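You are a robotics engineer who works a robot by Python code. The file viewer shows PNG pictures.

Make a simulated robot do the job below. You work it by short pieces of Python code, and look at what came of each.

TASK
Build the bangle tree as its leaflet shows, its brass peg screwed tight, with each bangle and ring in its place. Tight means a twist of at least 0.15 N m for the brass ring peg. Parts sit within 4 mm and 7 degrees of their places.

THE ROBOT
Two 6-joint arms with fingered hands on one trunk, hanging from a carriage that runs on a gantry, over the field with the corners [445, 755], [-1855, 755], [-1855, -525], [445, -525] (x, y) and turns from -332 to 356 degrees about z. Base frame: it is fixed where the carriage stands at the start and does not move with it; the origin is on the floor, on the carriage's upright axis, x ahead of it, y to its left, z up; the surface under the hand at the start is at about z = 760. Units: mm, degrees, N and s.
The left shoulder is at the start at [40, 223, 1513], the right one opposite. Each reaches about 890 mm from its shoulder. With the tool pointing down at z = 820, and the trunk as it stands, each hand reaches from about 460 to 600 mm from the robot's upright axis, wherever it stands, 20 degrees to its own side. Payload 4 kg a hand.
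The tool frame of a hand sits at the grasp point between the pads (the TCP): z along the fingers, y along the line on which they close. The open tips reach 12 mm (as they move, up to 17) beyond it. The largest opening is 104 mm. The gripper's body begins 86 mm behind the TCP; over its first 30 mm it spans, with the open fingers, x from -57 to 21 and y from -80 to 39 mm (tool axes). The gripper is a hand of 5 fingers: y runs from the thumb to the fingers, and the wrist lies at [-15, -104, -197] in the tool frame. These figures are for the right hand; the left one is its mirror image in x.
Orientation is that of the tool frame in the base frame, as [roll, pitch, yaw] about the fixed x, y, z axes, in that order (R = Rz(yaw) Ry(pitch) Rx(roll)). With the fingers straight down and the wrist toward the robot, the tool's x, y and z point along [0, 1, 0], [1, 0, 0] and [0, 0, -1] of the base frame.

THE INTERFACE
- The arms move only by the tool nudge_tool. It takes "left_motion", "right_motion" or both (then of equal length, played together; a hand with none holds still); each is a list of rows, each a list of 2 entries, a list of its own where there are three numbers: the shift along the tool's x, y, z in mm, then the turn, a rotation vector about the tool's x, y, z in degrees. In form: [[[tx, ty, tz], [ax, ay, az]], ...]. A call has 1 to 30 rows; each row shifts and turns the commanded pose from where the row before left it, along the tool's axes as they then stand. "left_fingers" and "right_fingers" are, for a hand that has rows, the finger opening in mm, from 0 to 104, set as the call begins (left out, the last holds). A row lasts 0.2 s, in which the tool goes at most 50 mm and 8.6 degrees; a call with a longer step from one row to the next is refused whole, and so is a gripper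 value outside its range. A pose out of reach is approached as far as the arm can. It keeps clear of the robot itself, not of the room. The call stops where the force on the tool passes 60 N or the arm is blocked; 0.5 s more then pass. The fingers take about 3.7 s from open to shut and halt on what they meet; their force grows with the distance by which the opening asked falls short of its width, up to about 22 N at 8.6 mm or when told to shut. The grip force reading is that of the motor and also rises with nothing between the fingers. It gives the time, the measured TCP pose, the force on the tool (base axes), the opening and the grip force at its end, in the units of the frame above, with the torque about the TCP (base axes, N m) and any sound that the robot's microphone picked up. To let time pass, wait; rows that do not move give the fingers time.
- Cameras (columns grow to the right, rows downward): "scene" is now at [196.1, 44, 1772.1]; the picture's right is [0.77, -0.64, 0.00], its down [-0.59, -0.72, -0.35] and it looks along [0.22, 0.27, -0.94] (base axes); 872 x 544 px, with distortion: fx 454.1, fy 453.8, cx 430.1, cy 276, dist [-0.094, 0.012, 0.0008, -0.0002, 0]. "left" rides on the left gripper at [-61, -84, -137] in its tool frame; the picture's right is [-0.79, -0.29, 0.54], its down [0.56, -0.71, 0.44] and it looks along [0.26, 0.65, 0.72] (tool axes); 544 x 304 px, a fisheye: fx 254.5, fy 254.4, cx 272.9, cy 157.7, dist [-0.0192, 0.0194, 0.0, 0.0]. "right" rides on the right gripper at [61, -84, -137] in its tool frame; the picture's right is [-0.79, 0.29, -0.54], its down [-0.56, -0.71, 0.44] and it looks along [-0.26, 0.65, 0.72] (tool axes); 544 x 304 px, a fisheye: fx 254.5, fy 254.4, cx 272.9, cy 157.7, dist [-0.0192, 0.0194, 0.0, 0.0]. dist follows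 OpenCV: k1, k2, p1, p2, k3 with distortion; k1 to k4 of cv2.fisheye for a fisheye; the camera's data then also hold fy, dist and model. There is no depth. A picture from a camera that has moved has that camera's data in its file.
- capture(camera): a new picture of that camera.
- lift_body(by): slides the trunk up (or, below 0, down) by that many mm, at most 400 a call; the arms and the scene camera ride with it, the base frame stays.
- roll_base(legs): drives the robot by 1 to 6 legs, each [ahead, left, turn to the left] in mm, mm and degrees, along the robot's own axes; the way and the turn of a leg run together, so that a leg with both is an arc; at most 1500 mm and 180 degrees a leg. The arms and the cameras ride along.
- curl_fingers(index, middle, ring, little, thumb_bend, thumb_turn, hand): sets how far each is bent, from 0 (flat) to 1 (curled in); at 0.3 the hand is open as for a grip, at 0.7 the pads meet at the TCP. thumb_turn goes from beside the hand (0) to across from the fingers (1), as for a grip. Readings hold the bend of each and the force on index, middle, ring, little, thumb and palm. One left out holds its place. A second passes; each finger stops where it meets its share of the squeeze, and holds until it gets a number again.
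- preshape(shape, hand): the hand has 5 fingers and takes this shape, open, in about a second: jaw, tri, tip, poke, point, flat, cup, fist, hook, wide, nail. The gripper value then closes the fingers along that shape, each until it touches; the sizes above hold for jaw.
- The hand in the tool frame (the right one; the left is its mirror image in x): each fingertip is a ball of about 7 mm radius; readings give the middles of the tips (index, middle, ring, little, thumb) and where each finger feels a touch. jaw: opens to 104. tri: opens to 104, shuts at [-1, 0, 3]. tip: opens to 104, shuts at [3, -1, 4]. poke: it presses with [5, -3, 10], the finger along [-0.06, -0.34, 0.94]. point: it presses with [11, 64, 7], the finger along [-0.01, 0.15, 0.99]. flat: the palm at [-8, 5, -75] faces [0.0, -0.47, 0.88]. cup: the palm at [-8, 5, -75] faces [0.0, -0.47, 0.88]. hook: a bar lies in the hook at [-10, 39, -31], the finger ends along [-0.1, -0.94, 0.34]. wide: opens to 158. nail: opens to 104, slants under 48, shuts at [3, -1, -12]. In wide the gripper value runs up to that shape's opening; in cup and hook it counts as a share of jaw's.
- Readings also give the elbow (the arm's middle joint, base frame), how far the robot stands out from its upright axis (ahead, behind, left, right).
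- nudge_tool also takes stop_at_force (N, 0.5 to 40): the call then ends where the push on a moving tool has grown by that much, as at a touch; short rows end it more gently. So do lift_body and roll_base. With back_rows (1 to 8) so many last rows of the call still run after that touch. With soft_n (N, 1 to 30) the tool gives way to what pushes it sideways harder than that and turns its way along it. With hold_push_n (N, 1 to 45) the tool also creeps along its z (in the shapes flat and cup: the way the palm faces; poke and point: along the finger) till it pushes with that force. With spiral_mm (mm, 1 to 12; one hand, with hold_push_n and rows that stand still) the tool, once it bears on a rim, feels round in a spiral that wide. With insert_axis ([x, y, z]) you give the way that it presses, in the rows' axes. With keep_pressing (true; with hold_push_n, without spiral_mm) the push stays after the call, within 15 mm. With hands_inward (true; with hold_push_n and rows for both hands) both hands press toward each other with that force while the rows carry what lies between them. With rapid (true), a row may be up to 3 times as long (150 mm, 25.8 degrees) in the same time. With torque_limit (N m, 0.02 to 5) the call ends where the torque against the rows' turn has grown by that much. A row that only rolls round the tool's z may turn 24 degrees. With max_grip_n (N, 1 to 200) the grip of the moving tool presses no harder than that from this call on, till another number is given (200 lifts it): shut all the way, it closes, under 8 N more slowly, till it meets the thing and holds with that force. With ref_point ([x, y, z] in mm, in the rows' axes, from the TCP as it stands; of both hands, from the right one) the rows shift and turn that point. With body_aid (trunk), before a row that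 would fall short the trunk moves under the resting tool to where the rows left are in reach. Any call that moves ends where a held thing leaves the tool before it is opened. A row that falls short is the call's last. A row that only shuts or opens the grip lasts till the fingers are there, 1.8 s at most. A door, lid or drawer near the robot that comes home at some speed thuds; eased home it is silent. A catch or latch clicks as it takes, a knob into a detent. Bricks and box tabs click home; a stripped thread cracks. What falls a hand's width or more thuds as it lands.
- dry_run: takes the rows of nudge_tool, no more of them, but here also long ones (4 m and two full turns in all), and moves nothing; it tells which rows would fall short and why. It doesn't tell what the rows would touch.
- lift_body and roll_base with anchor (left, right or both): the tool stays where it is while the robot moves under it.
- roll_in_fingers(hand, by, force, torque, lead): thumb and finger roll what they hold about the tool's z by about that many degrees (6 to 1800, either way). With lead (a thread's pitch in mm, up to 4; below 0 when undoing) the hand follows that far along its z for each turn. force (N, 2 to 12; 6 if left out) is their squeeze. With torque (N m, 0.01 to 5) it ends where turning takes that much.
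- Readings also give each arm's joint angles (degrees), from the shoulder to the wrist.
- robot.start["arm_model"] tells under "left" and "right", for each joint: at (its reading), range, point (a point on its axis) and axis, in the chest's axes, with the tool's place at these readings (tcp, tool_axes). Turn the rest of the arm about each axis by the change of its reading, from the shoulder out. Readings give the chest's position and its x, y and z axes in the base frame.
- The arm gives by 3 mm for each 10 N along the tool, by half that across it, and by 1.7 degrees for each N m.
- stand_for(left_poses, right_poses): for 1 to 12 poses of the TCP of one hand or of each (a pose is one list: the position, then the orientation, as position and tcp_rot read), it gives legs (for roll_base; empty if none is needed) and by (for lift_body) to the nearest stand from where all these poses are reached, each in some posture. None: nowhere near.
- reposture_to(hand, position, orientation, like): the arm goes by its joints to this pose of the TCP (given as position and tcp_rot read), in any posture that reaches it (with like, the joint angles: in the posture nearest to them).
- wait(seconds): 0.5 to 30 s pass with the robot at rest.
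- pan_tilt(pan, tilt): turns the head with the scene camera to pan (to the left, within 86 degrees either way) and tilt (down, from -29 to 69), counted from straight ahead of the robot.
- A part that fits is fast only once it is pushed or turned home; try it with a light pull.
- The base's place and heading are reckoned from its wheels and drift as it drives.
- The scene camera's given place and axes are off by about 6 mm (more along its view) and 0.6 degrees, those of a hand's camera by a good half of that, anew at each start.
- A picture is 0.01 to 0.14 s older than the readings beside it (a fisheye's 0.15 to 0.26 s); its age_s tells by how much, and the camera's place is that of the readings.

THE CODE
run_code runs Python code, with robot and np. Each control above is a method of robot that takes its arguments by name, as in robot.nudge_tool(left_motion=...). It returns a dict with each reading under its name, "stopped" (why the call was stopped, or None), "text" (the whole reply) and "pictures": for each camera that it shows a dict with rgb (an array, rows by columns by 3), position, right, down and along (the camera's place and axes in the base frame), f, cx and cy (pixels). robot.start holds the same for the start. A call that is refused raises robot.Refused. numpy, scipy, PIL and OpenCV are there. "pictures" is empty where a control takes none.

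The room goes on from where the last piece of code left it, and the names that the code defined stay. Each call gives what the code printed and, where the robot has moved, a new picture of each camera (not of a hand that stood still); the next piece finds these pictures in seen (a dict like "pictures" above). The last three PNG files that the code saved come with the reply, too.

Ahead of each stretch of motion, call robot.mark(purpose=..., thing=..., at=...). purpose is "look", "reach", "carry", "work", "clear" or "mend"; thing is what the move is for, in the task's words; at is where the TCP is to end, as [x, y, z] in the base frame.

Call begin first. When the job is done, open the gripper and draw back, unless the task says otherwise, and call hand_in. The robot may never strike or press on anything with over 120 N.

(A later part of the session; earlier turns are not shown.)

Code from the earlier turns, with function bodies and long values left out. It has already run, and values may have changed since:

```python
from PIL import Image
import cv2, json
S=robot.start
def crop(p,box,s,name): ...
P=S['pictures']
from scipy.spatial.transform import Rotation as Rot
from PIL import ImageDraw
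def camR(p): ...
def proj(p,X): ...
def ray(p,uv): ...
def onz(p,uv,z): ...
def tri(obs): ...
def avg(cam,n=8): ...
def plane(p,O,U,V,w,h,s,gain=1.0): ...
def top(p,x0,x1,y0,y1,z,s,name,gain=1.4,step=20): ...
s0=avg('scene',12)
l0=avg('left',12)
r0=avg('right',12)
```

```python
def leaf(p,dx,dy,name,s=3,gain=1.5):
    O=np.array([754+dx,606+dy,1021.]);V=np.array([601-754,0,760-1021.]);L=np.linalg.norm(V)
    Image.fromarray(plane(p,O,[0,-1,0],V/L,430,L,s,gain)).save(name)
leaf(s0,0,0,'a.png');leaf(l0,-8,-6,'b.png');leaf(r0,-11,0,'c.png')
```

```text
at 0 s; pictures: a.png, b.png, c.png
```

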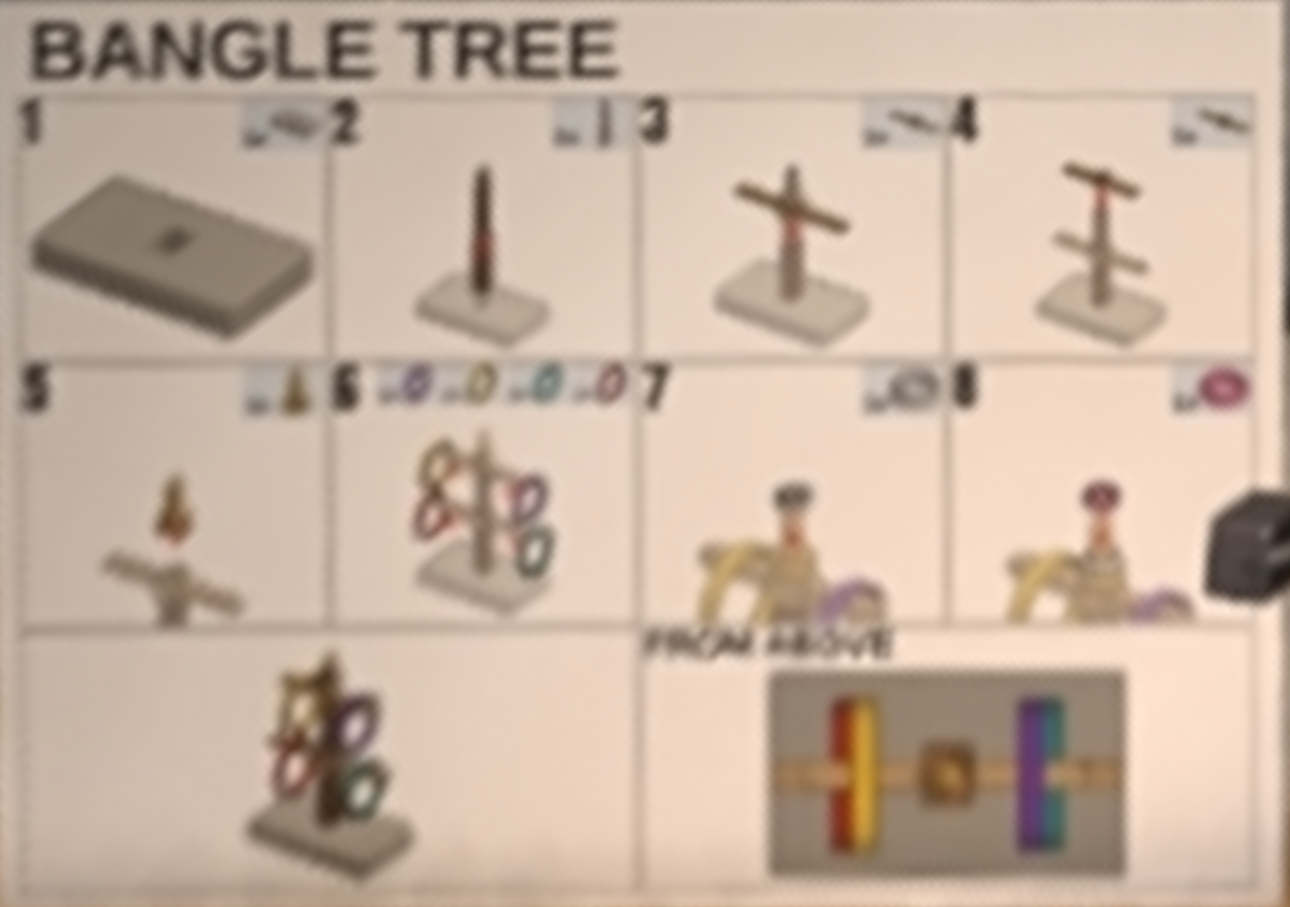

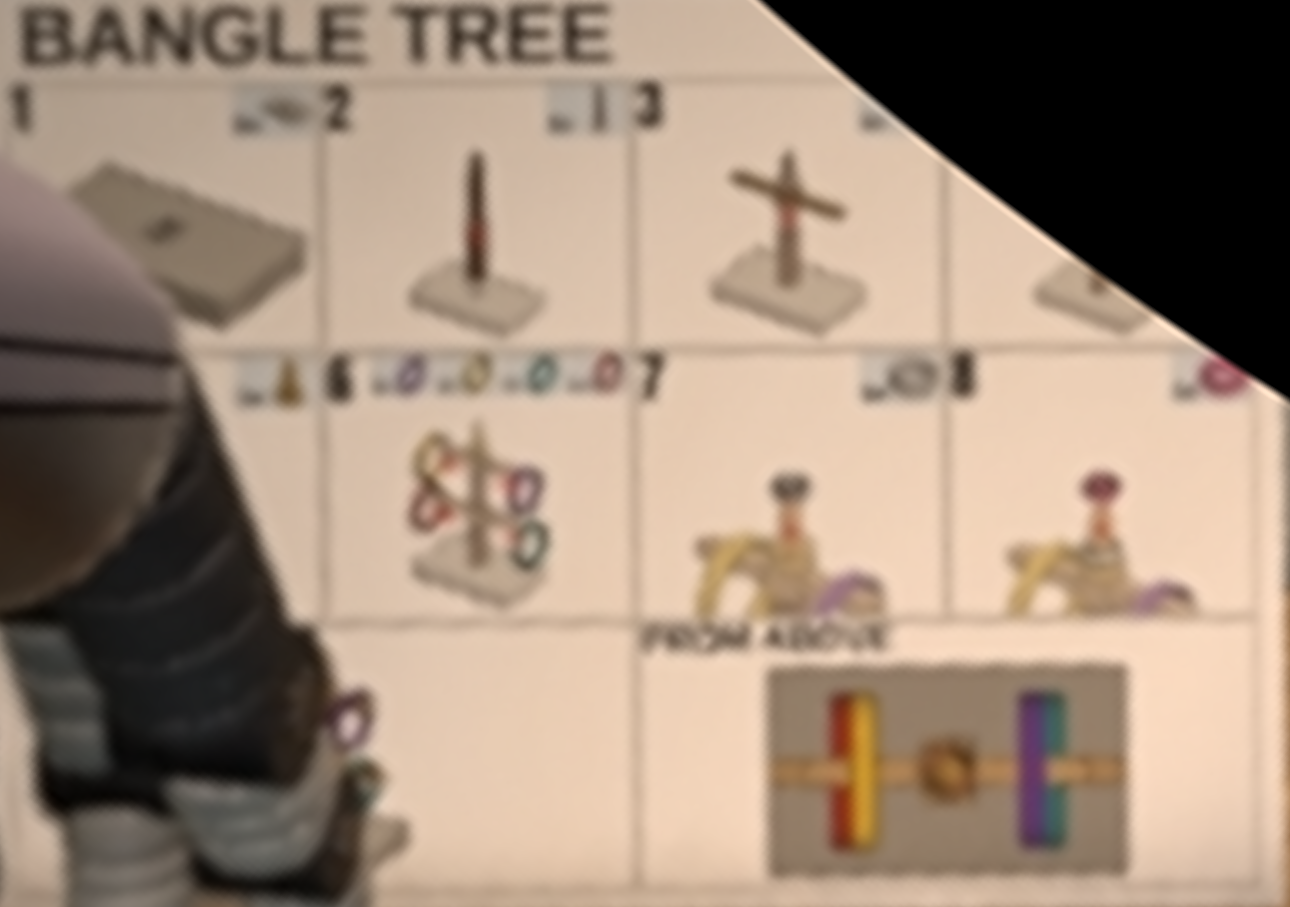

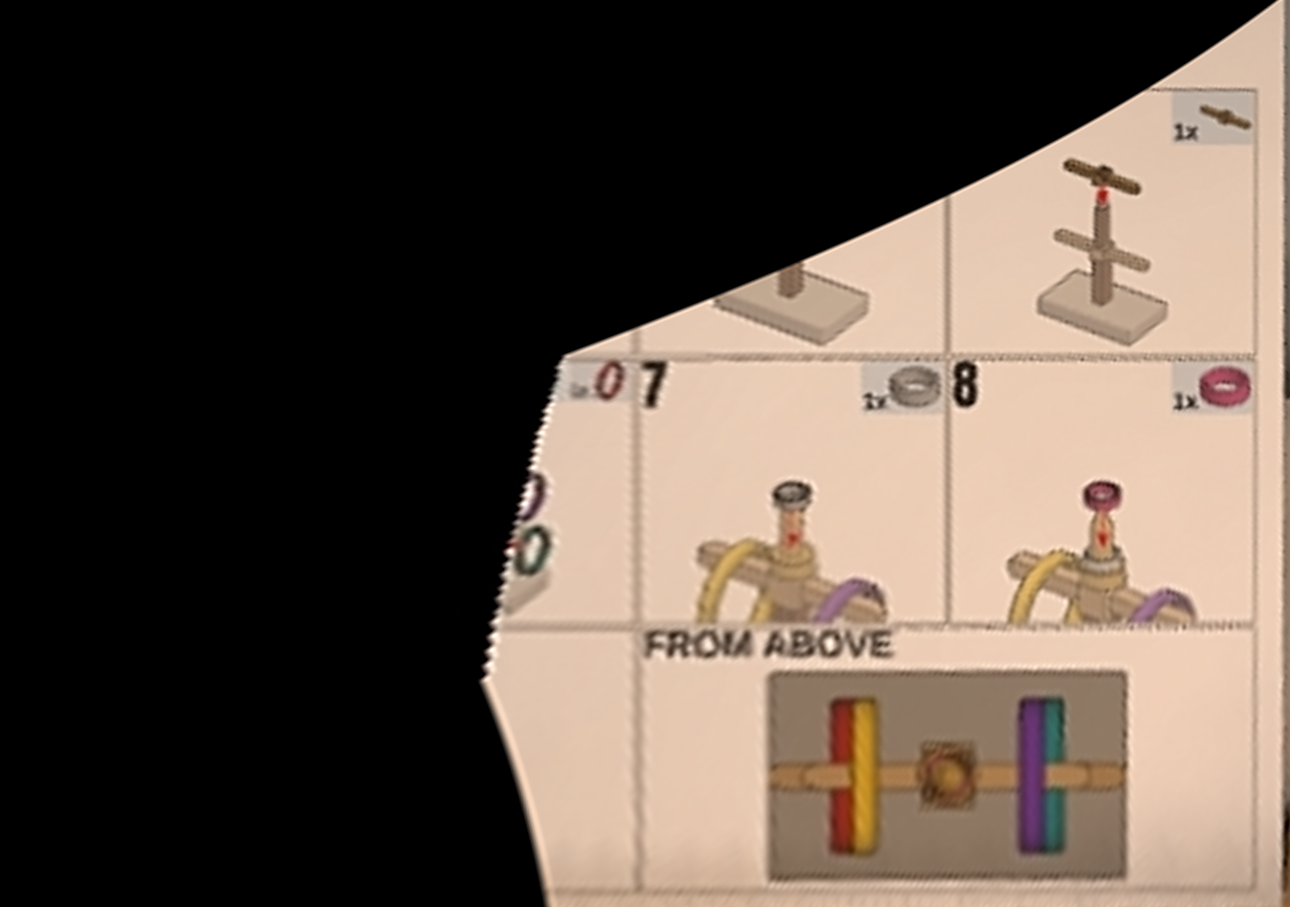

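```python
from scipy.optimize import least_squares
AM=S['arm_model']
def rv(a,deg): return Rot.from_rotvec(np.radians(deg)*np.array(a,float)/np.linalg.norm(a)).as_matrix()
def rod(a,t):
    K=np.array([[0,-a[2],a[1]],[a[2],0,-a[0]],[-a[1],a[0],0]]); return np.eye(3)+np.sin(t)*K+(1-np.cos(t))*K@K
for h in AM:
    m=AM[h]; m['P']=np.array(m['point']); m['A']=np.array([np.array(a)/max(np.linalg.norm(a),1e-9) for a in m['axis']])
def fk(h,q):
    m=AM[h]; R=np.eye(3); t=np.zeros(3); pts=[]
    for i in range(7):
        p=m['P'][i]; pts.append(R@p+t)
        if i==2: continue
        Ri=rod(m['A'][i],np.radians(q[i]-m['at'][i])); t=R@(p-Ri@p)+t; R=R@Ri
    return R@np.array(m['tcp'])+t, R@np.array(m['tool_axes']).T, np.array(pts)
J6=[0,1,3,4,5,6]
def ik(h,p,R,stand,q0):
    # stand: x,y,heading,chest z
    Rc=rv([0,0,1],stand[2]); c=np.array([stand[0],stand[1],stand[3]])
    pl=Rc.T@(np.array(p,float)-c); Rl=Rc.T@R
    rg=np.array(AM[h]['range'])[J6]
    def f(x):
        q=np.zeros(7); q[J6]=x; a,b,_=fk(h,q)
        return np.r_[a-pl,200*Rot.from_matrix(b@Rl.T).as_rotvec()]
    s=least_squares(f,np.clip(np.array(q0,float)[J6],rg[:,0]+.5,rg[:,1]-.5),bounds=(rg[:,0],rg[:,1]),max_nfev=40)
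    q=np.zeros(7); q[J6]=s.x
    pts=fk(h,q)[2]@Rc.T+c
    return q,np.linalg.norm(s.fun),np.min(np.minimum(s.x-rg[:,0],rg[:,1]-s.x)),pts
def Ryz(y,z):
    z=np.array(z,float); z/=np.linalg.norm(z); y=np.array(y,float); y=y-z*(y@z); y/=np.linalg.norm(y)
    return np.array([np.cross(y,z),y,z]).T
def Rdown(a): return Ryz([np.cos(np.radians(a)),np.sin(np.radians(a)),0],[0,0,-1])
np.set_printoptions(precision=1,suppress=True,linewidth=160)
qL=np.array(S['left_joint angles']); qR=np.array(S['right_joint angles'])
tests={'post grasp':([420,522,772],Rdown(90)),'post in':([420,393,850],Ryz([0,1,0],[1,0,0])),'post up':([420,393,900],Ryz([0,1,0],[1,0,0])),
'bar1':([450,625,772],Rdown(72)),'bar1 top':([420,393,1010],Rdown(0)),'bar1 low':([420,393,880],Rdown(0)),'bar2':([460,705,772],Rdown(85)),
'peg':([540,478,772],Rdown(0)),'red':([483,146,770],Rdown(0)),'yel':([380,152,770],Rdown(0)),'red h':([420,443,860],Ryz([1,0,0],[0,-1,0])),'yel h':([420,433,950],Ryz([1,0,0],[0,-1,0]))}
for st in [(0,0,0,1514),(0,200,0,1514),(-50,250,0,1400),(-100,200,0,1350),(-50,150,20,1400)]:
    print(st)
    for k,(p,R) in tests.items():
        q,e,m,pts=ik('left',p,R,st,[0,30,0,80,0,-33,30]); print('  ',k,q,round(e,1),round(m),pts[3])
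```

```text
(0, 0, 0, 1514)
   post grasp [ 27.6  13.4   0.    2.2 -48.2 -32.8 125.6] 24.8 0 [ 222.2  302.6 1231.5]
   post in [10.2  1.5  0.  18.9 42.9 60.6 70.8] 28.4 17 [ 130.9  232.2 1180.9]
   post up [ 3.6  1.8  0.  34.3 44.1 59.6 66.2] 0.0 25 [  91.7  234.1 1172.6]
   bar1 [ 26.2  22.4   0.    2.  -56.7 -15.5 118.2] 64.7 0 [ 207.7  354.  1241.9]
   bar1 top [-13.4  26.9   0.  108.9  20.1 -57.   10.1] 0.0 35 [  -1.7  378.8 1208.5]
   bar1 low [ -7.5  17.3   0.   82.8  19.8 -38.6  -3.4] 0.0 40 [  27.2  325.1 1184.2]
   bar2 [ 27.4  25.7   0.    3.3 -43.1 -19.  114.6] 109.5 1 [ 209.4  372.3 1252.6]
   peg [ 31.   17.8   0.   17.4  58.  -15.6 -55.1] 54.7 15 [ 234.6  328.4 1248.7]
   red [ 17.2  -4.8   0.   19.2 -98.6  -4.6  97. ] 0.0 17 [ 170.5  194.  1195.4]
   yel [ -4.7 -11.2   0.   51.8 -41.5 -12.6  33.3] 0.0 12 [  42.3  156.3 1175. ]
   red h [ 16.5  34.    0.   19.5 123.8 -72.1 -42.6] 113.9 18 [ 150.   415.7 1249.2]
   yel h [ 19.4  36.7   0.   19.  126.4 -83.6 -38.8] 63.8 17 [ 160.3  428.7 1263.9]
(0, 200, 0, 1514)
   post grasp [ 27.3  -3.4   0.    3.9 -57.4 -49.8 137.3] 0.0 2 [ 224.7  402.3 1222.8]
   post in [ 10.3 -14.8   0.   18.1  41.5  69.8  58.8] 34.7 8 [ 129.3  334.9 1192.1]
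   post up [ 11.2 -15.8   0.   17.7  39.8  76.4  59.4] 3.1 7 [ 133.9  329.3 1195. ]
   bar1 [ 27.6   7.1   0.    2.  -64.  -30.9 126. ] 7.0 0 [ 224.9  465.7 1225.3]
   bar1 top [ -9.9 -17.2   0.  111.1 -13.  -63.5  -6.8] 0.0 6 [  13.3  321.3 1184.9]
   bar1 low [ -8.4 -11.2   0.   85.1 -12.3 -39.8   1.5] 0.0 12 [  20.5  356.3 1175.6]
   bar2 [ 29.4  12.2   0.    2.  -51.9 -31.  124.2] 36.5 0 [ 231.8  495.8 1236. ]
   peg [ 32.5   1.3   0.   10.7  22.2  -5.4 -22. ] 16.6 9 [ 250.4  430.6 1240.1]
   red [  25.6  -18.3    0.     2.  -124.   -18.3  122. ] 36.6 0 [ 208.7  314.9 1232.6]
   yel [   8.6  -21.     0.    18.6 -120.9  -21.6  112.4] 0.0 2 [ 118.2  299.4 1201. ]
   red h [ 17.2  19.8   0.   20.1 121.9 -72.  -48.9] 59.6 18 [ 164.9  539.5 1213.7]
   yel h [ 20.3  21.1   0.   19.6 124.1 -83.  -45.5] 5.3 18 [ 179.9  546.6 1223.3]
(-50, 250, 0, 1400)
   post grasp [ 16.4 -10.4   0.   49.5 -48.9 -75.7 110.1] 0.0 13 [ 114.9  411.  1083.9]
   post in [  1.1 -22.6   0.   49.9  39.6  61.9  41.1] 0.0 0 [  26.6  341.  1082.9]
   post up [ -5.2 -23.    0.   65.1  36.2  53.3  38.7] 21.4 0 [  -8.6  338.5 1081.8]
   bar1 [ 16.1   1.    0.   51.3 -39.6 -61.   89.7] 0.0 24 [ 114.8  478.9 1077.9]
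   bar1 top [  5.9 -23.    0.  115.5 -15.3 -84.8  -9.5] 23.7 0 [  52.8  338.5 1088. ]
   bar1 low [ -2.2 -22.5   0.   97.6 -20.5 -57.9  -3.4] 0.0 1 [   8.3  341.3 1081.1]
   bar2 [ 26.2   7.6   0.   34.6 -34.9 -60.3  99.5] 0.0 31 [ 167.7  518.3 1107.2]
   peg [ 22.5  -4.3   0.   48.5  -7.3 -34.2   5. ] 0.0 19 [ 149.3  447.5 1094.5]
   red [  33.   -23.     0.     2.  -112.3  -18.2  110.8] 32.8 0 [ 188.   338.5 1150.9]
   yel [  8.3 -23.    0.   53.6   6.8 -28.6 -13. ] 113.1 0 [  65.7  338.5 1090.9]
   red h [ 21.5  17.6   0.   27.6 121.7 -76.6 -39.3] 0.0 26 [ 138.4  577.1 1105.9]
   yel h [  1.9  21.8   0.   76.3 118.8 -58.7 -12.7] 0.0 45 [  30.6  600.5 1081.5]
(-100, 200, 0, 1350)
   post grasp [ 23.4  -5.5   0.   50.2 -42.9 -79.3 102.8] 0.0 17 [ 103.8  390.  1047.6]
   post in [ -1.  -19.2   0.   69.4  49.7  47.7  28.2] 0.0 4 [ -35.6  310.  1024.5]
   post up [ -6.2 -21.8   0.   85.3  55.   40.   16.6] 0.0 1 [ -64.5  294.9 1029.2]
   bar1 [ 24.6   5.8   0.   48.2 -33.2 -63.2  82.9] 0.0 29 [ 110.   457.7 1051.3]
   bar1 top [ 16.4 -17.8   0.  112.7 -16.6 -91.2  -6.8] 0.0 5 [  61.7  317.9 1044.2]
   bar1 low [  7.3 -13.8   0.   98.9 -12.8 -68.9  -2.3] 0.0 9 [  12.4  341.2 1022.3]
   bar2 [ 39.7  11.7   0.   19.8 -33.2 -56.5  95.9] 0.0 18 [ 178.4  492.5 1109.9]
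   peg [ 30.9   0.7   0.   45.8   1.1 -39.7  -0.8] 0.0 24 [ 142.7  427.4 1070.3]
   red [ 40.4 -23.    0.    2.  -83.3 -21.   83.5] 31.6 0 [ 168.6  288.5 1128.6]
   yel [ 10.8 -23.    0.   64.4  -4.7 -43.1  -3. ] 91.0 0 [  29.3  288.5 1044.6]
   red h [ 28.8  21.9   0.   25.3 119.9 -78.5 -32.7] 0.0 23 [ 120.3  551.5 1084.8]
   yel h [  9.5  27.2   0.   73.2 120.  -60.8  -6.2] 0.0 44 [  20.5  580.3 1053.2]
(-50, 150, 20, 1400)
   post grasp [ 42.2 -13.9   0.    2.  -60.9 -55.9 119.9] 0.6 0 [ 171.5  380.1 1172.8]
   post in [  9.3 -22.4   0.   36.4  24.   54.2  51.9] 0.0 1 [  32.8  277.6 1091. ]
   post up [  1.4 -23.    0.   55.1  18.4  43.3  52.3] 19.6 0 [  -7.1  259.9 1084. ]
   bar1 [ 44.   -4.1   0.    2.  -60.5 -36.3 101.5] 14.2 0 [ 164.3  439.  1174.1]
   bar1 top [ 16.4 -23.    0.  101.4  -3.9 -85.3 -21.9] 31.8 0 [  68.9  287.5 1104.8]
   bar1 low [  9.6 -23.    0.   84.6  -8.9 -60.  -21.3] 6.7 0 [  35.   275.2 1092.7]
   bar2 [ 46.    0.8   0.    2.  -55.3 -36.2 106. ] 50.5 0 [ 162.   469.5 1182.7]
   peg [ 45.3 -11.    0.   10.9   3.2 -17.7 -17.3] 27.3 9 [ 179.5  401.  1184. ]
   red [  39.7  -23.     0.     5.3  159.    10.6 -172. ] 34.2 0 [ 169.5  324.1 1175.8]
   yel [  8.1 -23.    0.   50.8  37.8 -28.4 -57.1] 114.5 0 [  27.2  272.3 1090.6]
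   red h [ 35.2   9.8   0.   21.6 100.  -75.4 -32.8] 46.0 20 [  98.3  503.9 1140.6]
   yel h [ 39.   10.    0.   23.7 101.7 -84.  -26.7] 0.0 22 [ 113.3  510.6 1155.7]
at 0 s; pictures: none, as the robot has not moved
```

```python
def tiltR(R,axis,deg): return rv(axis,deg)@R
Rpg=tiltR(Rdown(90),[0,1,0],0); Rpi=rv([0,1,0],-90)@Rpg
tests={'post grasp':([470,518,772],Rpg),'post in':([420,393,895],Rpi),'post up':([420,393,930],Rpi),
'bar1':([412,638,772],Rdown(72)),'bar1 top':([420,435,1020],Rdown(0)),'bar1 low':([420,435,880],Rdown(0)),'bar2':([420,708,772],Rdown(85)),
'peg':([540,478,772],Rdown(0)),'pegtop':([420,393,1000],Rdown(-20)),'red':([483,146,770],Rdown(-50)),'yel':([380,152,770],Rdown(-60)),'red h':([420,443,850],Ryz([1,0,0],[0,-1,0])),'red h0':([420,510,870],Ryz([1,0,0],[0,-1,0])),'yel h':([420,433,950],Ryz([1,0,0],[0,-1,0]))}
for st in [(-40,150,0,1330),(-20,120,0,1330),(-40,200,-10,1330)]:
    print(st)
    for k,(p,R) in tests.items():
        q,e,m,pts=ik('left',p,R,st,[0,30,0,80,0,-33,30]); print('  ',k,q,round(e,1),round(m),pts[3])
# right hand waiting poses
camoff={'right':np.array([61,-84,-137.]),'left':np.array([-61,-84,-137.])}
def pose(r,h): return np.array(r[h+'_position'],float),Rot.from_euler('xyz',r[h+'_tcp_rot'],degrees=True).as_matrix()
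CT={}
for h in ('left','right'):
    p,R=pose(S,h); c=S['pictures'][h]; CT[h]=(R.T@(c['position']-p),camR(c)@R); print(CT[h][0])
def vcam(h,p,R):
    c=dict(S['pictures'][h]); c['position']=np.array(p)+R@CT[h][0]; M=CT[h][1]@R.T; c['right'],c['down'],c['along']=M; return c
st=(-40,150,0,1330)
for p,R in [([470,200,900],Ryz([1,0,0],[0,.8,-.6])),([450,200,900],Ryz([1,.3,0],[-.1,.7,-.7])),([430,210,900],Ryz([.8,.5,.4],[0,.6,-.8])),([420,220,880],Ryz([.6,.6,.5],[0,.64,-.77]))]:
    q,e,m,pts=ik('right',p,R,st,[0,10,0,80,0,-33,30]); c=vcam('right',p,R)
    print(q,round(e,1),round(m),pts[3],pts[5],c['position']); print(proj(c,[[420,393,780],[420,393,880],[420,393,1000],[420,393,1030]]).ravel())
```

```text
(-40, 150, 0, 1330)
   post grasp [ 20.6  -1.    0.   58.7 -38.4 -81.8  96.9] 0.0 22 [ 149.6  367.1 1018.7]
   post in [-17.8 -17.7   0.  101.1  62.3  34.3  12.9] 0.0 5 [ -71.5  268.4 1008.6]
   post up [-20.  -18.8   0.  109.6  70.1  30.8   2.6] 0.0 4 [ -82.8  262.1 1013.5]
   bar1 [  5.6  15.5   0.   76.1 -20.7 -70.8  77.1] 0.0 39 [  62.8  465.  1003. ]
   bar1 top [  10.3    4.9    0.   129.8    4.5 -103.     3.2] 0.0 12 [ 91.4 402.4 998.1]
   bar1 low [ -2.1   3.4   0.  114.7   2.7 -75.6   1.5] 0.0 26 [ 17.6 393.5 985.6]
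   bar2 [ 13.8  20.7   0.   62.2 -17.3 -71.4  85.7] 0.0 44 [ 106.5  494.8 1024.8]
   peg [ 17.4   6.9   0.   70.2   8.4 -50.8  -3. ] 0.0 30 [ 131.1  414.5 1013.1]
   pegtop [   9.5    2.8    0.   128.5   14.8 -102.   -11.8] 0.0 13 [ 86.4 390.1 995.9]
   red [ 16.7 -23.    0.   69.4   6.1 -61.7 -49.9] 3.5 0 [ 120.3  238.5 1035.4]
   yel [  2.  -23.    0.   89.1  14.  -74.8 -64.7] 19.8 0 [  41.2  238.5 1014.5]
   red h [ 11.9  29.6   0.   47.9 128.8 -75.8 -25.5] 0.0 35 [  91.4  543.  1043.5]
   red h0 [ 20.4  34.5   0.   32.6 128.9 -86.1 -27.6] 0.0 29 [ 127.1  568.  1074.8]
   yel h [ -1.4  39.    0.   81.8 134.2 -58.6  -9.2] 0.0 30 [  23.7  589.5 1061.8]
(-20, 120, 0, 1330)
   post grasp [ 17.    2.3   0.   63.9 -35.1 -82.1  94.7] 0.0 25 [ 149.7  357.1 1010.1]
   post in [-21.2 -12.7   0.  104.9  68.4  34.3  11.7] 0.0 10 [ -72.9  267.4 1006. ]
   post up [-23.2 -12.8   0.  113.3  77.5  32.    0.9] 0.0 10 [ -84.6  267.  1009.7]
   bar1 [  2.5  20.    0.   77.9 -16.3 -69.7  77.4] 0.0 43 [  64.2  460.6 1008.2]
   bar1 top [   4.8   17.6    0.   133.9   15.1 -100.2   12.3] 0.0 10 [  77.9  447.1 1005.7]
   bar1 low [ -6.4  11.4   0.  117.8   8.6 -74.    5.5] 0.0 26 [ 12.5 410.8 991.3]
   bar2 [ 11.2  24.6   0.   63.3 -13.2 -69.9  85.2] 0.0 45 [ 110.3  486.2 1028.9]
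   peg [ 14.1  11.    0.   74.1  13.  -51.5  -3.8] 0.0 34 [ 131.7  408.8 1009.8]
   pegtop [  4.5  14.7   0.  132.6  24.6 -98.4  -4.2] 0.0 11 [  76.1  430.3 1000.5]
   red [ 11.9 -21.6   0.   77.6   7.  -65.3 -51.7] 0.0 1 [ 115.6  216.1 1023.3]
   yel [ -2.7 -23.    0.   95.8  12.  -76.5 -65.9] 8.1 0 [  35.2  208.5 1012.1]
   red h [ 11.3  32.5   0.   44.7 131.5 -79.6 -27.2] 0.0 33 [ 106.7  528.  1051.4]
   red h0 [ 26.4  36.4   0.   18.8 126.5 -93.8 -32.8] 1.3 17 [ 170.1  547.3 1095.3]
   yel h [ -3.8  43.4   0.   79.4 140.8 -61.1 -13.1] 0.0 23 [  33.7  579.3 1078.4]
(-40, 200, -10, 1330)
   post grasp [ 12.5   2.8   0.   70.3 -33.8 -89.7 101.6] 0.0 25 [ 143.4  410.9 1001. ]
   post in [-20.9 -19.1   0.  103.   62.9  43.4  12.5] 0.0 4 [ -67.8  317.1 1015.4]
   post up [-23.1 -21.1   0.  111.2  66.8  39.6   5. ] 0.0 2 [ -80.1  307.6 1022.8]
   bar1 [ -6.5  20.5   0.   87.6 -16.9 -77.7  88.2] 0.0 37 [  53.   532.6 1006.4]
   bar1 top [   2.5    9.8    0.   137.9    2.2 -104.    14. ] 0.0 6 [ 92.6 462.6 992.5]
   bar1 low [-10.6   6.3   0.  121.4  -1.8 -74.5  13.1] 0.0 23 [ 12.  455.6 988.2]
   bar2 [ -1.4  27.3   0.   77.8  -9.7 -79.8  96.9] 0.0 35 [  87.8  564.4 1023.7]
   peg [  7.1  11.8   0.   81.4   5.4 -52.1  10.5] 0.0 35 [120.8 469.5 999.4]
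   pegtop [   1.8    7.3    0.   136.4   12.2 -100.7   -1.5] 0.0 8 [ 86.2 448.6 989.8]
   red [ 13.2 -21.2   0.   75.    2.7 -59.6 -41.2] 0.0 2 [ 117.9  272.2 1024.6]
   yel [ -1.1 -23.    0.   92.8  10.3 -70.3 -57. ] 15.2 0 [  38.9  276.  1012.7]
   red h [ -4.9  35.3   0.   63.1 144.4 -63.4 -29.9] 0.0 20 [  78.5  607.3 1047.5]
   red h0 [ -3.6  41.7   0.   55.9 149.5 -70.7 -29.8] 0.0 14 [  91.9  635.8 1071.8]
   yel h [-16.6  48.2   0.   89.5 155.4 -46.  -23.9] 0.0 9 [  46.6  671.6 1101.5]
[ -61.9  -87.  -137.3]
[  61.6  -85.2 -137.6]
[  4.9 -23.    0.   96.2  28.2 -62.6   7. ] 11.2 0 [  57.1   61.5 1017. ] [373.3  20.9 998.3] [ 384.8  126.9 1031.8]
[158.4 273.1 106.3 234.8  27.9 158.9   7.7 134.6]
[  5.8 -23.    0.   97.9  28.3 -71.1  -5. ] 10.4 0 [  62.2   61.5 1017.9] [ 378.4   17.4 1012.8] [ 368.3  126.8 1034. ]
[155.6 229.  117.9 178.7  65.   88.1  52.3  60.9]
[  3.1 -23.    0.  100.6  37.2 -72.9 -35.5] 10.1 0 [  47.5   61.5 1015.3] [ 364.6   19.6 1003.7] [ 324.9  123.4 1007. ]
[162.1 200.9 158.4 134.7 162.8  31.6 166.1   4.2]
[  3.6 -20.4   0.   95.8  47.5 -73.6 -50.3] 0.0 3 [  50.5   47.2 1010. ] [368.3  23.2 973. ] [319.2 109.  966.6]
[183.7 196.6 193.8 126.3 215.7  28.1 222.5   4. ]
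at 0 s; pictures: none, as the robot has not moved
```

```python
from scipy.spatial.transform import Slerp
from scipy.ndimage import gaussian_filter1d
last=dict(S)
def upd(r,h=None,show=True):
    global last
    last={**last,**r}
    if show:
        print('t',r.get('time_s'),'stopped:',r.get('stopped'))
        for k in ([h] if h else ['left','right']):
            print(' ',k,*[f"{n}={r.get(k+'_'+n)}" for n in ('position','tcp_rot','ft_force','moment','opening','grasp_force','finger forces','joint angles')])
        known=set(S.keys())
        for l in r['text'].split('\n'):
            if l.split(':')[0] not in known: print('  >',l)
    return r
def path(p0,R0,wps,v=35,w=7.5,n=None,blend=0.12):
    Ps=[np.array(p0,float)];Rs=[R0]
    for p,R in wps: Ps.append(np.array(p,float)); Rs.append(Rs[-1] if R is None else R)
    d=[max(np.linalg.norm(Ps[i+1]-Ps[i])/v,np.degrees(Rot.from_matrix(Rs[i].T@Rs[i+1]).magnitude())/w,1e-3) for i in range(len(wps))]
    s=np.r_[0,np.cumsum(d)]; N=400; u=np.linspace(0,s[-1],N)
    PP=np.stack([np.interp(u,s,[p[i] for p in Ps]) for i in range(3)],1)
    Q=Slerp(s,Rot.from_matrix(Rs))(u).as_quat()
    for i in range(1,N):
        if Q[i]@Q[i-1]<0: Q[i]*=-1
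    A=np.c_[PP,Q]
    if len(wps)>1 and blend>0:
        sg=min(0.6,blend*s[-1],0.5*min(d))/s[-1]*N
        E=np.r_[2*A[0]-A[:0:-1],A,2*A[-1]-A[-2::-1]]; A=gaussian_filter1d(E,max(sg,.1),axis=0)[N-1:2*N-1]
    if n is None: n=int(np.ceil(s[-1]+1.2)) if s[-1]>1 else (2 if s[-1]>.4 else 1)
    vel=np.ones(n)
    if n>=3: vel[0]=.5; vel[-1]=.35
    f=np.cumsum(vel)/vel.sum()*(N-1)
    B=np.stack([np.interp(f,np.arange(N),A[:,i]) for i in range(7)],1)
    return [(b[:3],Rot.from_quat(b[3:]).as_matrix()) for b in B]
def torows(p0,R0,poses):
    rows=[]
    for p,R in poses:
        rows.append([[float(x) for x in R0.T@(p-p0)],[float(x) for x in np.degrees(Rot.from_matrix(R0.T@R).as_rotvec())]]); p0,R0=p,R
    return rows
def plan(h,wps,**k):
    p0,R0=pose(last,h); return torows(p0,R0,path(p0,R0,wps,**k))
def go(h,wps,v=35,w=7.5,n=None,blend=.12,fingers=None,dry=False,**kw):
    rows=plan(h,wps,v=v,w=w,n=n,blend=blend)
    if dry: r=robot.dry_run(**{h+'_motion':rows}); print(len(rows),r['text']); return r
    a={h+'_motion':rows}
    if fingers is not None: a[h+'_fingers']=fingers
    return upd(robot.nudge_tool(**a,**kw),h)
Z=[[0,0,0],[0,0,0]]
def still(h,n=1,fingers=None,**kw):
    a={h+'_motion':[Z]*n}
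    if fingers is not None: a[h+'_fingers']=fingers
    return upd(robot.nudge_tool(**a,**kw),h)
def eul(R): return [float(x) for x in Rot.from_matrix(R).as_euler('xyz',degrees=True)]
PICS={}
def snap(tag,cams=('scene','left','right'),n=6):
    for c in cams:
        p=avg(c,n); p['cam']=c; p['state']={k:v for k,v in last.items() if k not in('pictures','arm_model')}; PICS[c[0]+tag]=p
for c,p in (('scene',s0),('left',l0),('right',r0)):
    p['cam']=c; p['state']={k:v for k,v in S.items() if k not in('pictures','arm_model')}; PICS[c[0]+'0']=p
Robs=Ryz([.8,.5,.4],[0,.6,-.8])
q1,e,m,pts=ik('right',[450,55,1090],Robs,(0,0,0,1514),[0,10,0,80,0,-33,30]); print(q1,e,m)
for t in np.linspace(0,1,9):
    p,R,pts=fk('right',qR+(q1-qR)*t); print(p+[0,0,1514],p+R@[0,66,5]+[0,0,1514],p+R@[61,-84,-137]+[0,0,1514])
go('right',[([450,55,1090],Robs)],dry=True)
go('left',[([490,390,1045],Rdown(90))],dry=True)
```

```text
[  0.  -23.    0.  105.1  38.1 -75.1 -35.5] 13.580780340398448 2.8066438062523957e-13
[618.5  83.2 965.6] [684.5  83.2 960.5] [ 534.4  144.3 1102.5]
[672.6 111.  995. ] [ 737.2  111.2 1009.6] [ 550.2  147.9 1109.9]
[ 698.   133.3 1036.9] [ 757.1  134.2 1066.7] [ 549.3  142.8 1122.6]
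[ 694.5  148.1 1078. ] [ 747.   151.2 1118.2] [ 533.5  128.1 1134.7]
[ 667.5  153.9 1107.5] [ 714.3  161.6 1153.7] [ 506.9  104.2 1143.6]
[ 624.4  148.8 1120.2] [ 667.8  163.4 1168. ] [ 473.5   72.3 1150.3]
[ 572.3  130.3 1116.6] [ 615.2  153.5 1161.4] [ 435.8   34.4 1158.1]
[ 515.2   96.3 1102.6] [ 560.6  127.9 1138.9] [ 395.3   -6.3 1170.6]
[ 453.2   47.4 1086.7] [ 503.7   84.  1109. ] [ 352.3  -46.2 1189.8]
9 right hand would fall short: row 1, 2, 3, 4, 5, 6, 7, 8, 9 (row 1: joint 2, 3 at its end (1 is at the shoulder); short by 14.0 mm and 3.0 degrees; another posture of the arm reaches the last pose; with body_aid the robot looks for a place from which the rows are in reach)
right fingertips at the last pose, as now bent (base frame): [[489.0, 92.0, 1114.0], [503.0, 80.0, 1104.0], [516.0, 64.0, 1098.0], [527.0, 37.0, 1099.0], [404.0, 26.0, 1066.0]]
14 every row is in reach
left fingertips at the last pose, as now bent (base frame): [[500.0, 448.0, 1043.0], [479.0, 449.0, 1042.0], [458.0, 449.0, 1046.0], [434.0, 445.0, 1064.0], [489.0, 331.0, 1043.0]]
at 0 s; pictures: scene
```

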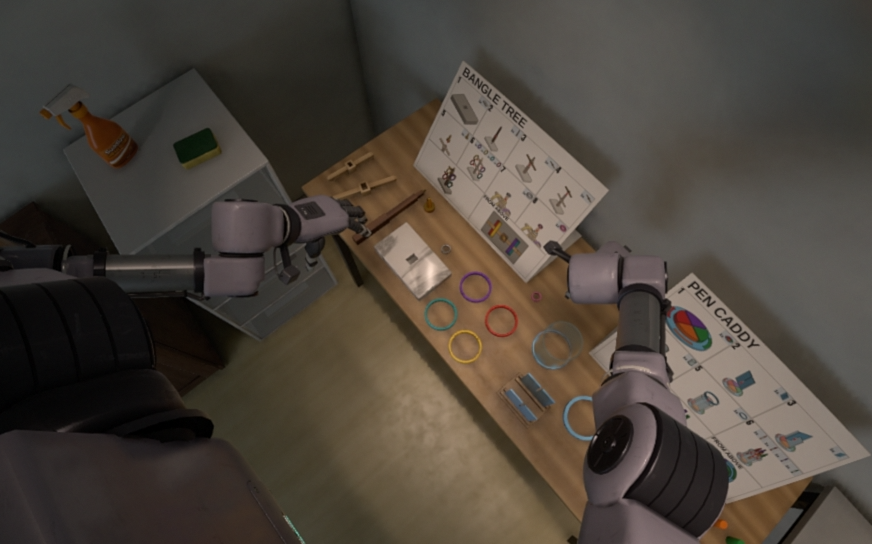

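```python
pR,RR=pose(last,'right')
mid=np.array([520,20,1010.])
go('right',[(mid,None)],dry=True)
qm,e,m,_=ik('right',mid,RR,(0,0,0,1514),[20,-20,0,70,150,35,-150]); print(qm,e,m)
pobs=np.array([440,25,1085.])
q1,e,m,pts=ik('right',pobs,Robs,(0,0,0,1514),[0,10,0,80,0,-33,30]); print(q1,e,m)
for t in np.linspace(0,1,9):
    p,R,pts=fk('right',qm+(q1-qm)*t); print(p+[0,0,1514],p+R@[0,66,5]+[0,0,1514],p+R@[61,-84,-137]+[0,0,1514])
c=vcam('right',pobs+[-30,130,-170],Robs); print(c['position'],proj(c,[[420,393,780],[420,393,880],[420,393,1000],[420,393,1030]]).ravel())
```

```text
5 right hand would fall short: row 1, 2, 3, 4, 5 (row 1: joint 2, 3 at its end (1 is at the shoulder); short by 16.0 mm and 0.0 degrees; no clear posture reaches the last pose from here; with body_aid the robot looks for a place from which the rows are in reach)
right fingertips at the last pose, as now bent (base frame): [[578.0, 30.0, 1007.0], [579.0, 9.0, 1006.0], [579.0, -12.0, 1010.0], [575.0, -36.0, 1028.0], [461.0, 19.0, 1008.0]]
[   9.9  -23.     0.    84.   155.4   59.2 -172. ] 24.02462290055476 3.552713678800501e-15
[ -2.9 -22.2   0.  109.7  36.4 -76.  -34.8] 1.300528306947219e-13 0.7984564521435331
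[ 530.7   15.4 1001.2] [596.3  10.8 994.1] [ 455.5   75.5 1143.7]
[ 588.3  -29.1 1036.9] [ 650.   -47.1 1052.8] [ 484.    55.  1144.5]
[ 625.5  -53.3 1093.8] [ 676.6  -74.4 1130.3] [ 494.7   37.3 1158.8]
[ 638.3  -49.5 1152.5] [ 678.   -66.6 1202.7] [ 486.    26.9 1174.7]
[ 628.   -21.7 1192.4] [ 659.9  -30.9 1249.6] [ 461.5   19.7 1183. ]
[ 598.7   15.5 1200.5] [ 629.    16.8 1259.4] [ 427.9    8.6 1182.6]
[ 555.3   43.6 1176.6] [ 589.9   57.6 1231.2] [ 392.3  -10.8 1179.7]
[ 501.6   48.3 1132. ] [ 544.5   75.3 1174.5] [ 360.4  -36.2 1181.8]
[ 440.   25. 1085.] [ 491.5   61.  1105.7] [ 336.3  -61.1 1191.7]
[ 304.9   68.4 1022. ] [161.2 185.6 158.7 127.6 162.3  41.9 164.7  19.1]
at 0 s; pictures: scene
```

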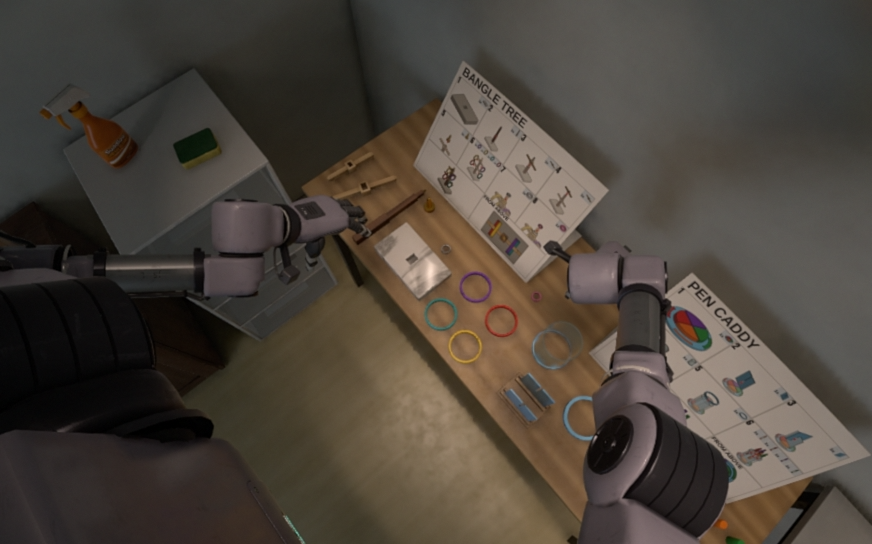

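```python
print(onz(s0,[(692,274),(869,456)],1021),onz(s0,(590,352),760))
for z in (700,800,900): print(onz(s0,[(65,150),(195,68),(267,162)],z))
for mid in ([570,-10,980],[560,-20,1000],[540,-40,1000]):
    go('right',[(mid,None)],dry=True)
    qm,e,m,_=ik('right',mid,RR,(0,0,0,1514),[20,-20,0,70,150,35,-150]); print(qm,e,m)
    print(np.array([ (lambda p,R,_:p+R@[0,66,5]+[0,0,1514])(*fk('right',qm+(q1-qm)*t)) for t in np.linspace(0,1,9)]).T)
```

```text
[[ 746.6  -40.2 1021. ]
 [ 742.5 -462.7 1021. ]] [[599.6 -36.8 760. ]]
[[-148.7 1378.9  700. ]
 [ 320.5 1387.9  700. ]
 [ 312.5  914.5  700. ]]
[[-116.5 1254.4  800. ]
 [ 308.9 1262.6  800. ]
 [ 301.6  833.3  800. ]]
[[ -84.4 1129.9  900. ]
 [ 297.3 1137.2  900. ]
 [ 290.8  752.1  900. ]]
5 right hand would fall short: row 1, 2, 3, 4, 5 (row 1: joint 2, 3 at its end (1 is at the shoulder); short by 13.0 mm and 0.0 degrees; the last pose is in reach with the trunk moved by 100.0 mm; with body_aid the robot looks for a place from which the rows are in reach)
right fingertips at the last pose, as now bent (base frame): [[628.0, 0.0, 977.0], [629.0, -21.0, 976.0], [629.0, -42.0, 980.0], [625.0, -66.0, 998.0], [511.0, -11.0, 978.0]]
[  17.1  -17.4    0.    72.5  158.4   53.8 -172. ] 5.10884078484956 2.842170943040401e-14
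[[ 637.   686.   706.8  701.2  675.5  637.5  593.2  545.1  491.5]
 [ -10.5  -52.5  -66.9  -51.8  -14.8   29.7   65.3   78.2   61. ]
 [ 973.8 1037.3 1115.9 1187.2 1233.1 1243.6 1218.9 1167.9 1105.7]]
5 right hand would fall short: row 1, 2, 3, 4, 5 (row 1: joint 2, 3 at its end (1 is at the shoulder); short by 16.0 mm and 0.0 degrees; no clear posture reaches the last pose from here; it does with the tool turned by [21.0, -21.0, 0.0] degrees about the base axes; with body_aid the robot looks for a place from which the rows are in reach)
right fingertips at the last pose, as now bent (base frame): [[618.0, -10.0, 997.0], [619.0, -31.0, 996.0], [619.0, -52.0, 1000.0], [615.0, -76.0, 1018.0], [501.0, -21.0, 998.0]]
[  14.8  -18.1    0.    79.1  157.6   58.  -172. ] 13.052578428735837 2.842170943040401e-14
[[ 628.8  677.6  699.   695.1  672.1  636.8  594.4  546.5  491.5]
 [ -21.8  -69.   -86.7  -72.   -32.5   16.3   57.    74.6   61. ]
 [ 992.  1054.1 1132.  1203.  1247.9 1256.4 1228.2 1172.7 1105.7]]
6 right hand would fall short: row 1, 2, 3, 4, 5, 6 (row 1: joint 2, 3 at its end (1 is at the shoulder); short by 15.0 mm and 0.0 degrees; no clear posture reaches the last pose from here; it does with the tool turned by [21.0, -21.0, 0.0] degrees about the base axes; with body_aid the robot looks for a place from which the rows are in reach)
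right fingertips at the last pose, as now bent (base frame): [[598.0, -30.0, 997.0], [599.0, -51.0, 996.0], [599.0, -72.0, 1000.0], [595.0, -96.0, 1018.0], [481.0, -41.0, 998.0]]
[  10.7  -16.9    0.    84.9  158.9   59.4 -172. ] 20.187358713491687 2.842170943040401e-14
[[ 609.9  659.5  682.7  681.7  662.   630.2  590.7  545.   491.5]
 [ -43.8  -91.6 -108.5  -91.4  -48.4    4.8   49.8   71.4   61. ]
 [ 990.5 1053.3 1132.3 1204.5 1250.3 1259.  1230.3 1173.9 1105.7]]
at 0 s; pictures: scene
```

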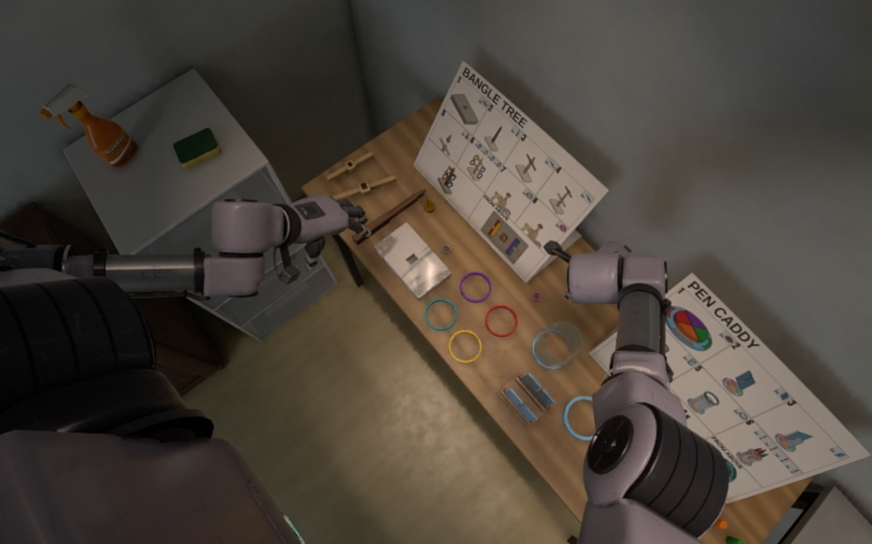

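```python
robot.mark(purpose='reach',thing='post of the bangle tree',at=[465,520,870])
upd(robot.roll_base(legs=[[-60,130,0]]))
print(last['robot x, y, heading'],last['chest position'])
snap('1')
pobs=np.array([410,160,1085.])
st=(*last['chest position'][:2],0,last['chest position'][2])
q1,e,m,pts=ik('right',pobs,Robs,st,[0,10,0,80,0,-33,30]); print(q1,e,m)
print(np.array([ (lambda p,R,_:p+R@[0,66,5]+last['chest position'])(*fk('right',qR+(q1-qR)*t)) for t in np.linspace(0,1,9)]).T)
if e<1 and last['stopped'] is None:
    robot.mark(purpose='reach',thing='bangles (right hand waits beside them, clear of the leaflet)',at=list(pobs))
    upd(robot.reposture_to(hand='right',position=list(pobs),orientation=eul(Robs),like=[float(x) for x in q1]))
```

```text
t 1.6 stopped: None
  left position=[214.5, 540.0, 1023.5] tcp_rot=[180.0, 0.1, 90.0] ft_force=[-0.5, -0.7, -0.2] moment=[0.0, -0.02, -0.03] opening=103.7 grasp_force=0.0 finger forces=[0.0, 0.1, 0.0, 0.0, 0.0, 0.1] joint angles=[-51.1, 50.8, 0.0, 122.0, 2.7, -33.2, 48.6]
  right position=[559.0, 214.4, 965.0] tcp_rot=[-179.9, -0.1, 90.1] ft_force=[0.3, -0.3, -0.3] moment=[-0.01, -0.01, 0.01] opening=103.6 grasp_force=0.1 finger forces=[0.1, 0.0, 0.0, 0.0, 0.1, 0.0] joint angles=[56.5, -22.4, 0.0, 2.3, 135.7, 31.0, -132.3]
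[-62.4, 127.7, -0.3] [-60.2, 129.7, 1513.5]
[  2.1 -21.1   0.  104.2  36.5 -74.1 -33.5] 3.7964178291252045e-13 1.9020520325292587
[[ 624.3  679.7  702.   694.2  663.6  619.3  568.9  516.4  461.5]
 [ 212.9  236.6  256.   270.6  279.5  280.3  269.2  242.   196. ]
 [ 960.  1010.1 1067.7 1119.  1153.7 1166.8 1158.9 1135.6 1105.7]]
Traceback (most recent call last):
  File "code10", line 12, in <module>
    upd(robot.reposture_to(hand='right',position=list(pobs),orientation=eul(Robs),like=[float(x) for x in q1]))
        ~~~~~~~~~~~~~~~~~~^^^^^^^^^^^^^^^^^^^^^^^^^^^^^^^^^^^^^^^^^^^^^^^^^^^^^^^^^^^^^^^^^^^^^^^^^^^^^^^^^^^^
Refused: it found no way there; nothing moved
at 2 s; pictures: scene, right, left
```

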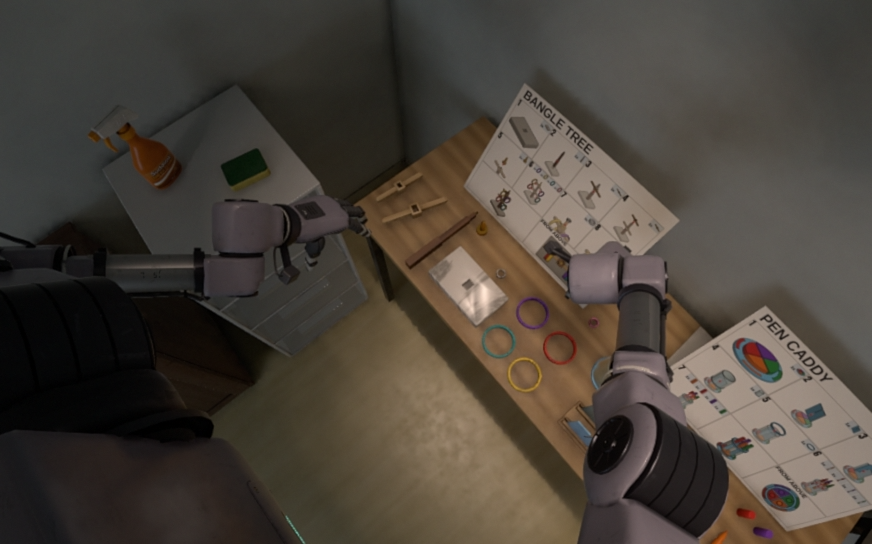

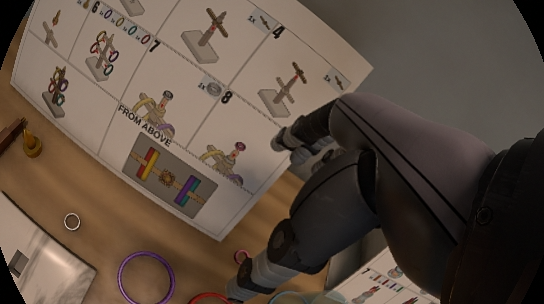

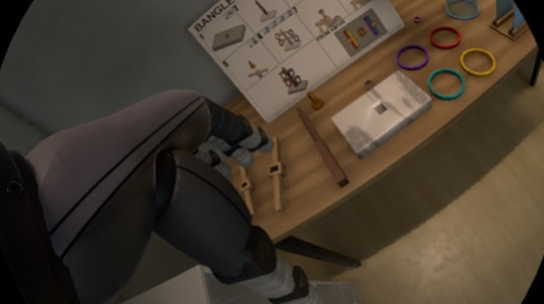

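```python
def sf(h,lst):
    r=robot.stand_for(**{h+'_poses':[[float(x) for x in p]+eul(R) for p,R in lst]}); return r['text'] if r else r
for p in ([410,160,1085],[410,120,1085],[410,80,1085],[410,40,1085],[470,140,1085],[470,100,1085]):
    q,e,m,pts=ik('right',p,Robs,st,[0,10,0,80,0,-33,30]); print(p,q,sf('right',[(p,Robs)]))
for k,(p,R) in tests.items():
    p=np.array(p)+[0,0,170]; q,e,m,pts=ik('left',p,R,st,[0,30,0,80,0,-33,30]); print(k,q,round(e),sf('left',[(p,R)]))
```

```text
[410, 160, 1085] [  2.1 -21.1   0.  104.2  36.5 -74.1 -33.5] legs: []
by: 0.0
[410, 120, 1085] [  1.9 -13.8   0.  106.3  42.9 -74.5 -30.7] legs: []
by: 0.0
[410, 80, 1085] [  1.7  -5.9   0.  107.6  49.7 -73.6 -28.3] legs: []
by: 0.0
[410, 40, 1085] [  1.5   2.2   0.  108.   57.  -71.7 -26.6] legs: []
by: 0.0
[470, 140, 1085] [ 12.  -14.3   0.   93.4  42.  -70.6 -31.1] legs: []
by: 0.0
[470, 100, 1085] [ 11.8  -8.    0.   95.   47.9 -71.3 -29.8] legs: []
by: 0.0
post grasp [ 25.8   1.2   0.   48.1 -37.1 -76.7  99.2] 0 legs: []
by: -200.0
code11:7: UserWarning: Gimbal lock detected. Setting third angle to zero since it is not possible to uniquely determine all angles.
  p=np.array(p)+[0,0,170]; q,e,m,pts=ik('left',p,R,st,[0,30,0,80,0,-33,30]); print(k,q,round(e),sf('left',[(p,R)]))
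post in [-13.9 -12.8   0.   96.6  67.1  36.2  12.7] 0 legs: [[0.0, -75.0, 0.0]]
by: 0.0
post up [-16.1 -13.1   0.  105.4  75.8  33.6   2. ] 0 legs: [[0.0, -75.0, 0.0]]
by: 0.0
bar1 [ 10.6  16.4   0.   66.5 -20.4 -65.8  77.3] 0 legs: []
by: -100.0
bar1 top [ 10.6  10.5   0.  124.9   9.5 -98.    6.1] 0 legs: []
by: 0.0
bar1 low [  0.3   7.3   0.  109.    6.2 -72.2   2.5] 0 legs: []
by: 0.0
bar2 [ 20.8  20.8   0.   48.9 -18.7 -64.3  85.9] 0 legs: []
by: -200.0
peg [ 22.7   8.5   0.   59.8  11.5 -46.   -6. ] 0 legs: []
by: -200.0
pegtop [ 10.1   8.5   0.  123.6  19.6 -96.9  -9.9] 0 legs: []
by: 0.0
red [ 20.4 -19.8   0.   63.4   9.1 -58.8 -50.2] 0 legs: [[75.0, -75.0, 0.0]]
by: 0.0
yel [  3.8 -23.    0.   85.7   9.8 -71.5 -63.8] 0 legs: []
by: 0.0
red h [ 28.1  28.3   0.   19.6 122.7 -85.7 -35.1] 5 legs: []
by: -200.0
red h0 [ 28.9  34.2   0.   19.3 123.5 -87.9 -31.8] 17 legs: []
by: -300.0
yel h [  5.1  37.1   0.   71.3 132.3 -64.7 -10.9] 0 legs: []
by: -100.0
at 2 s; pictures: scene
```

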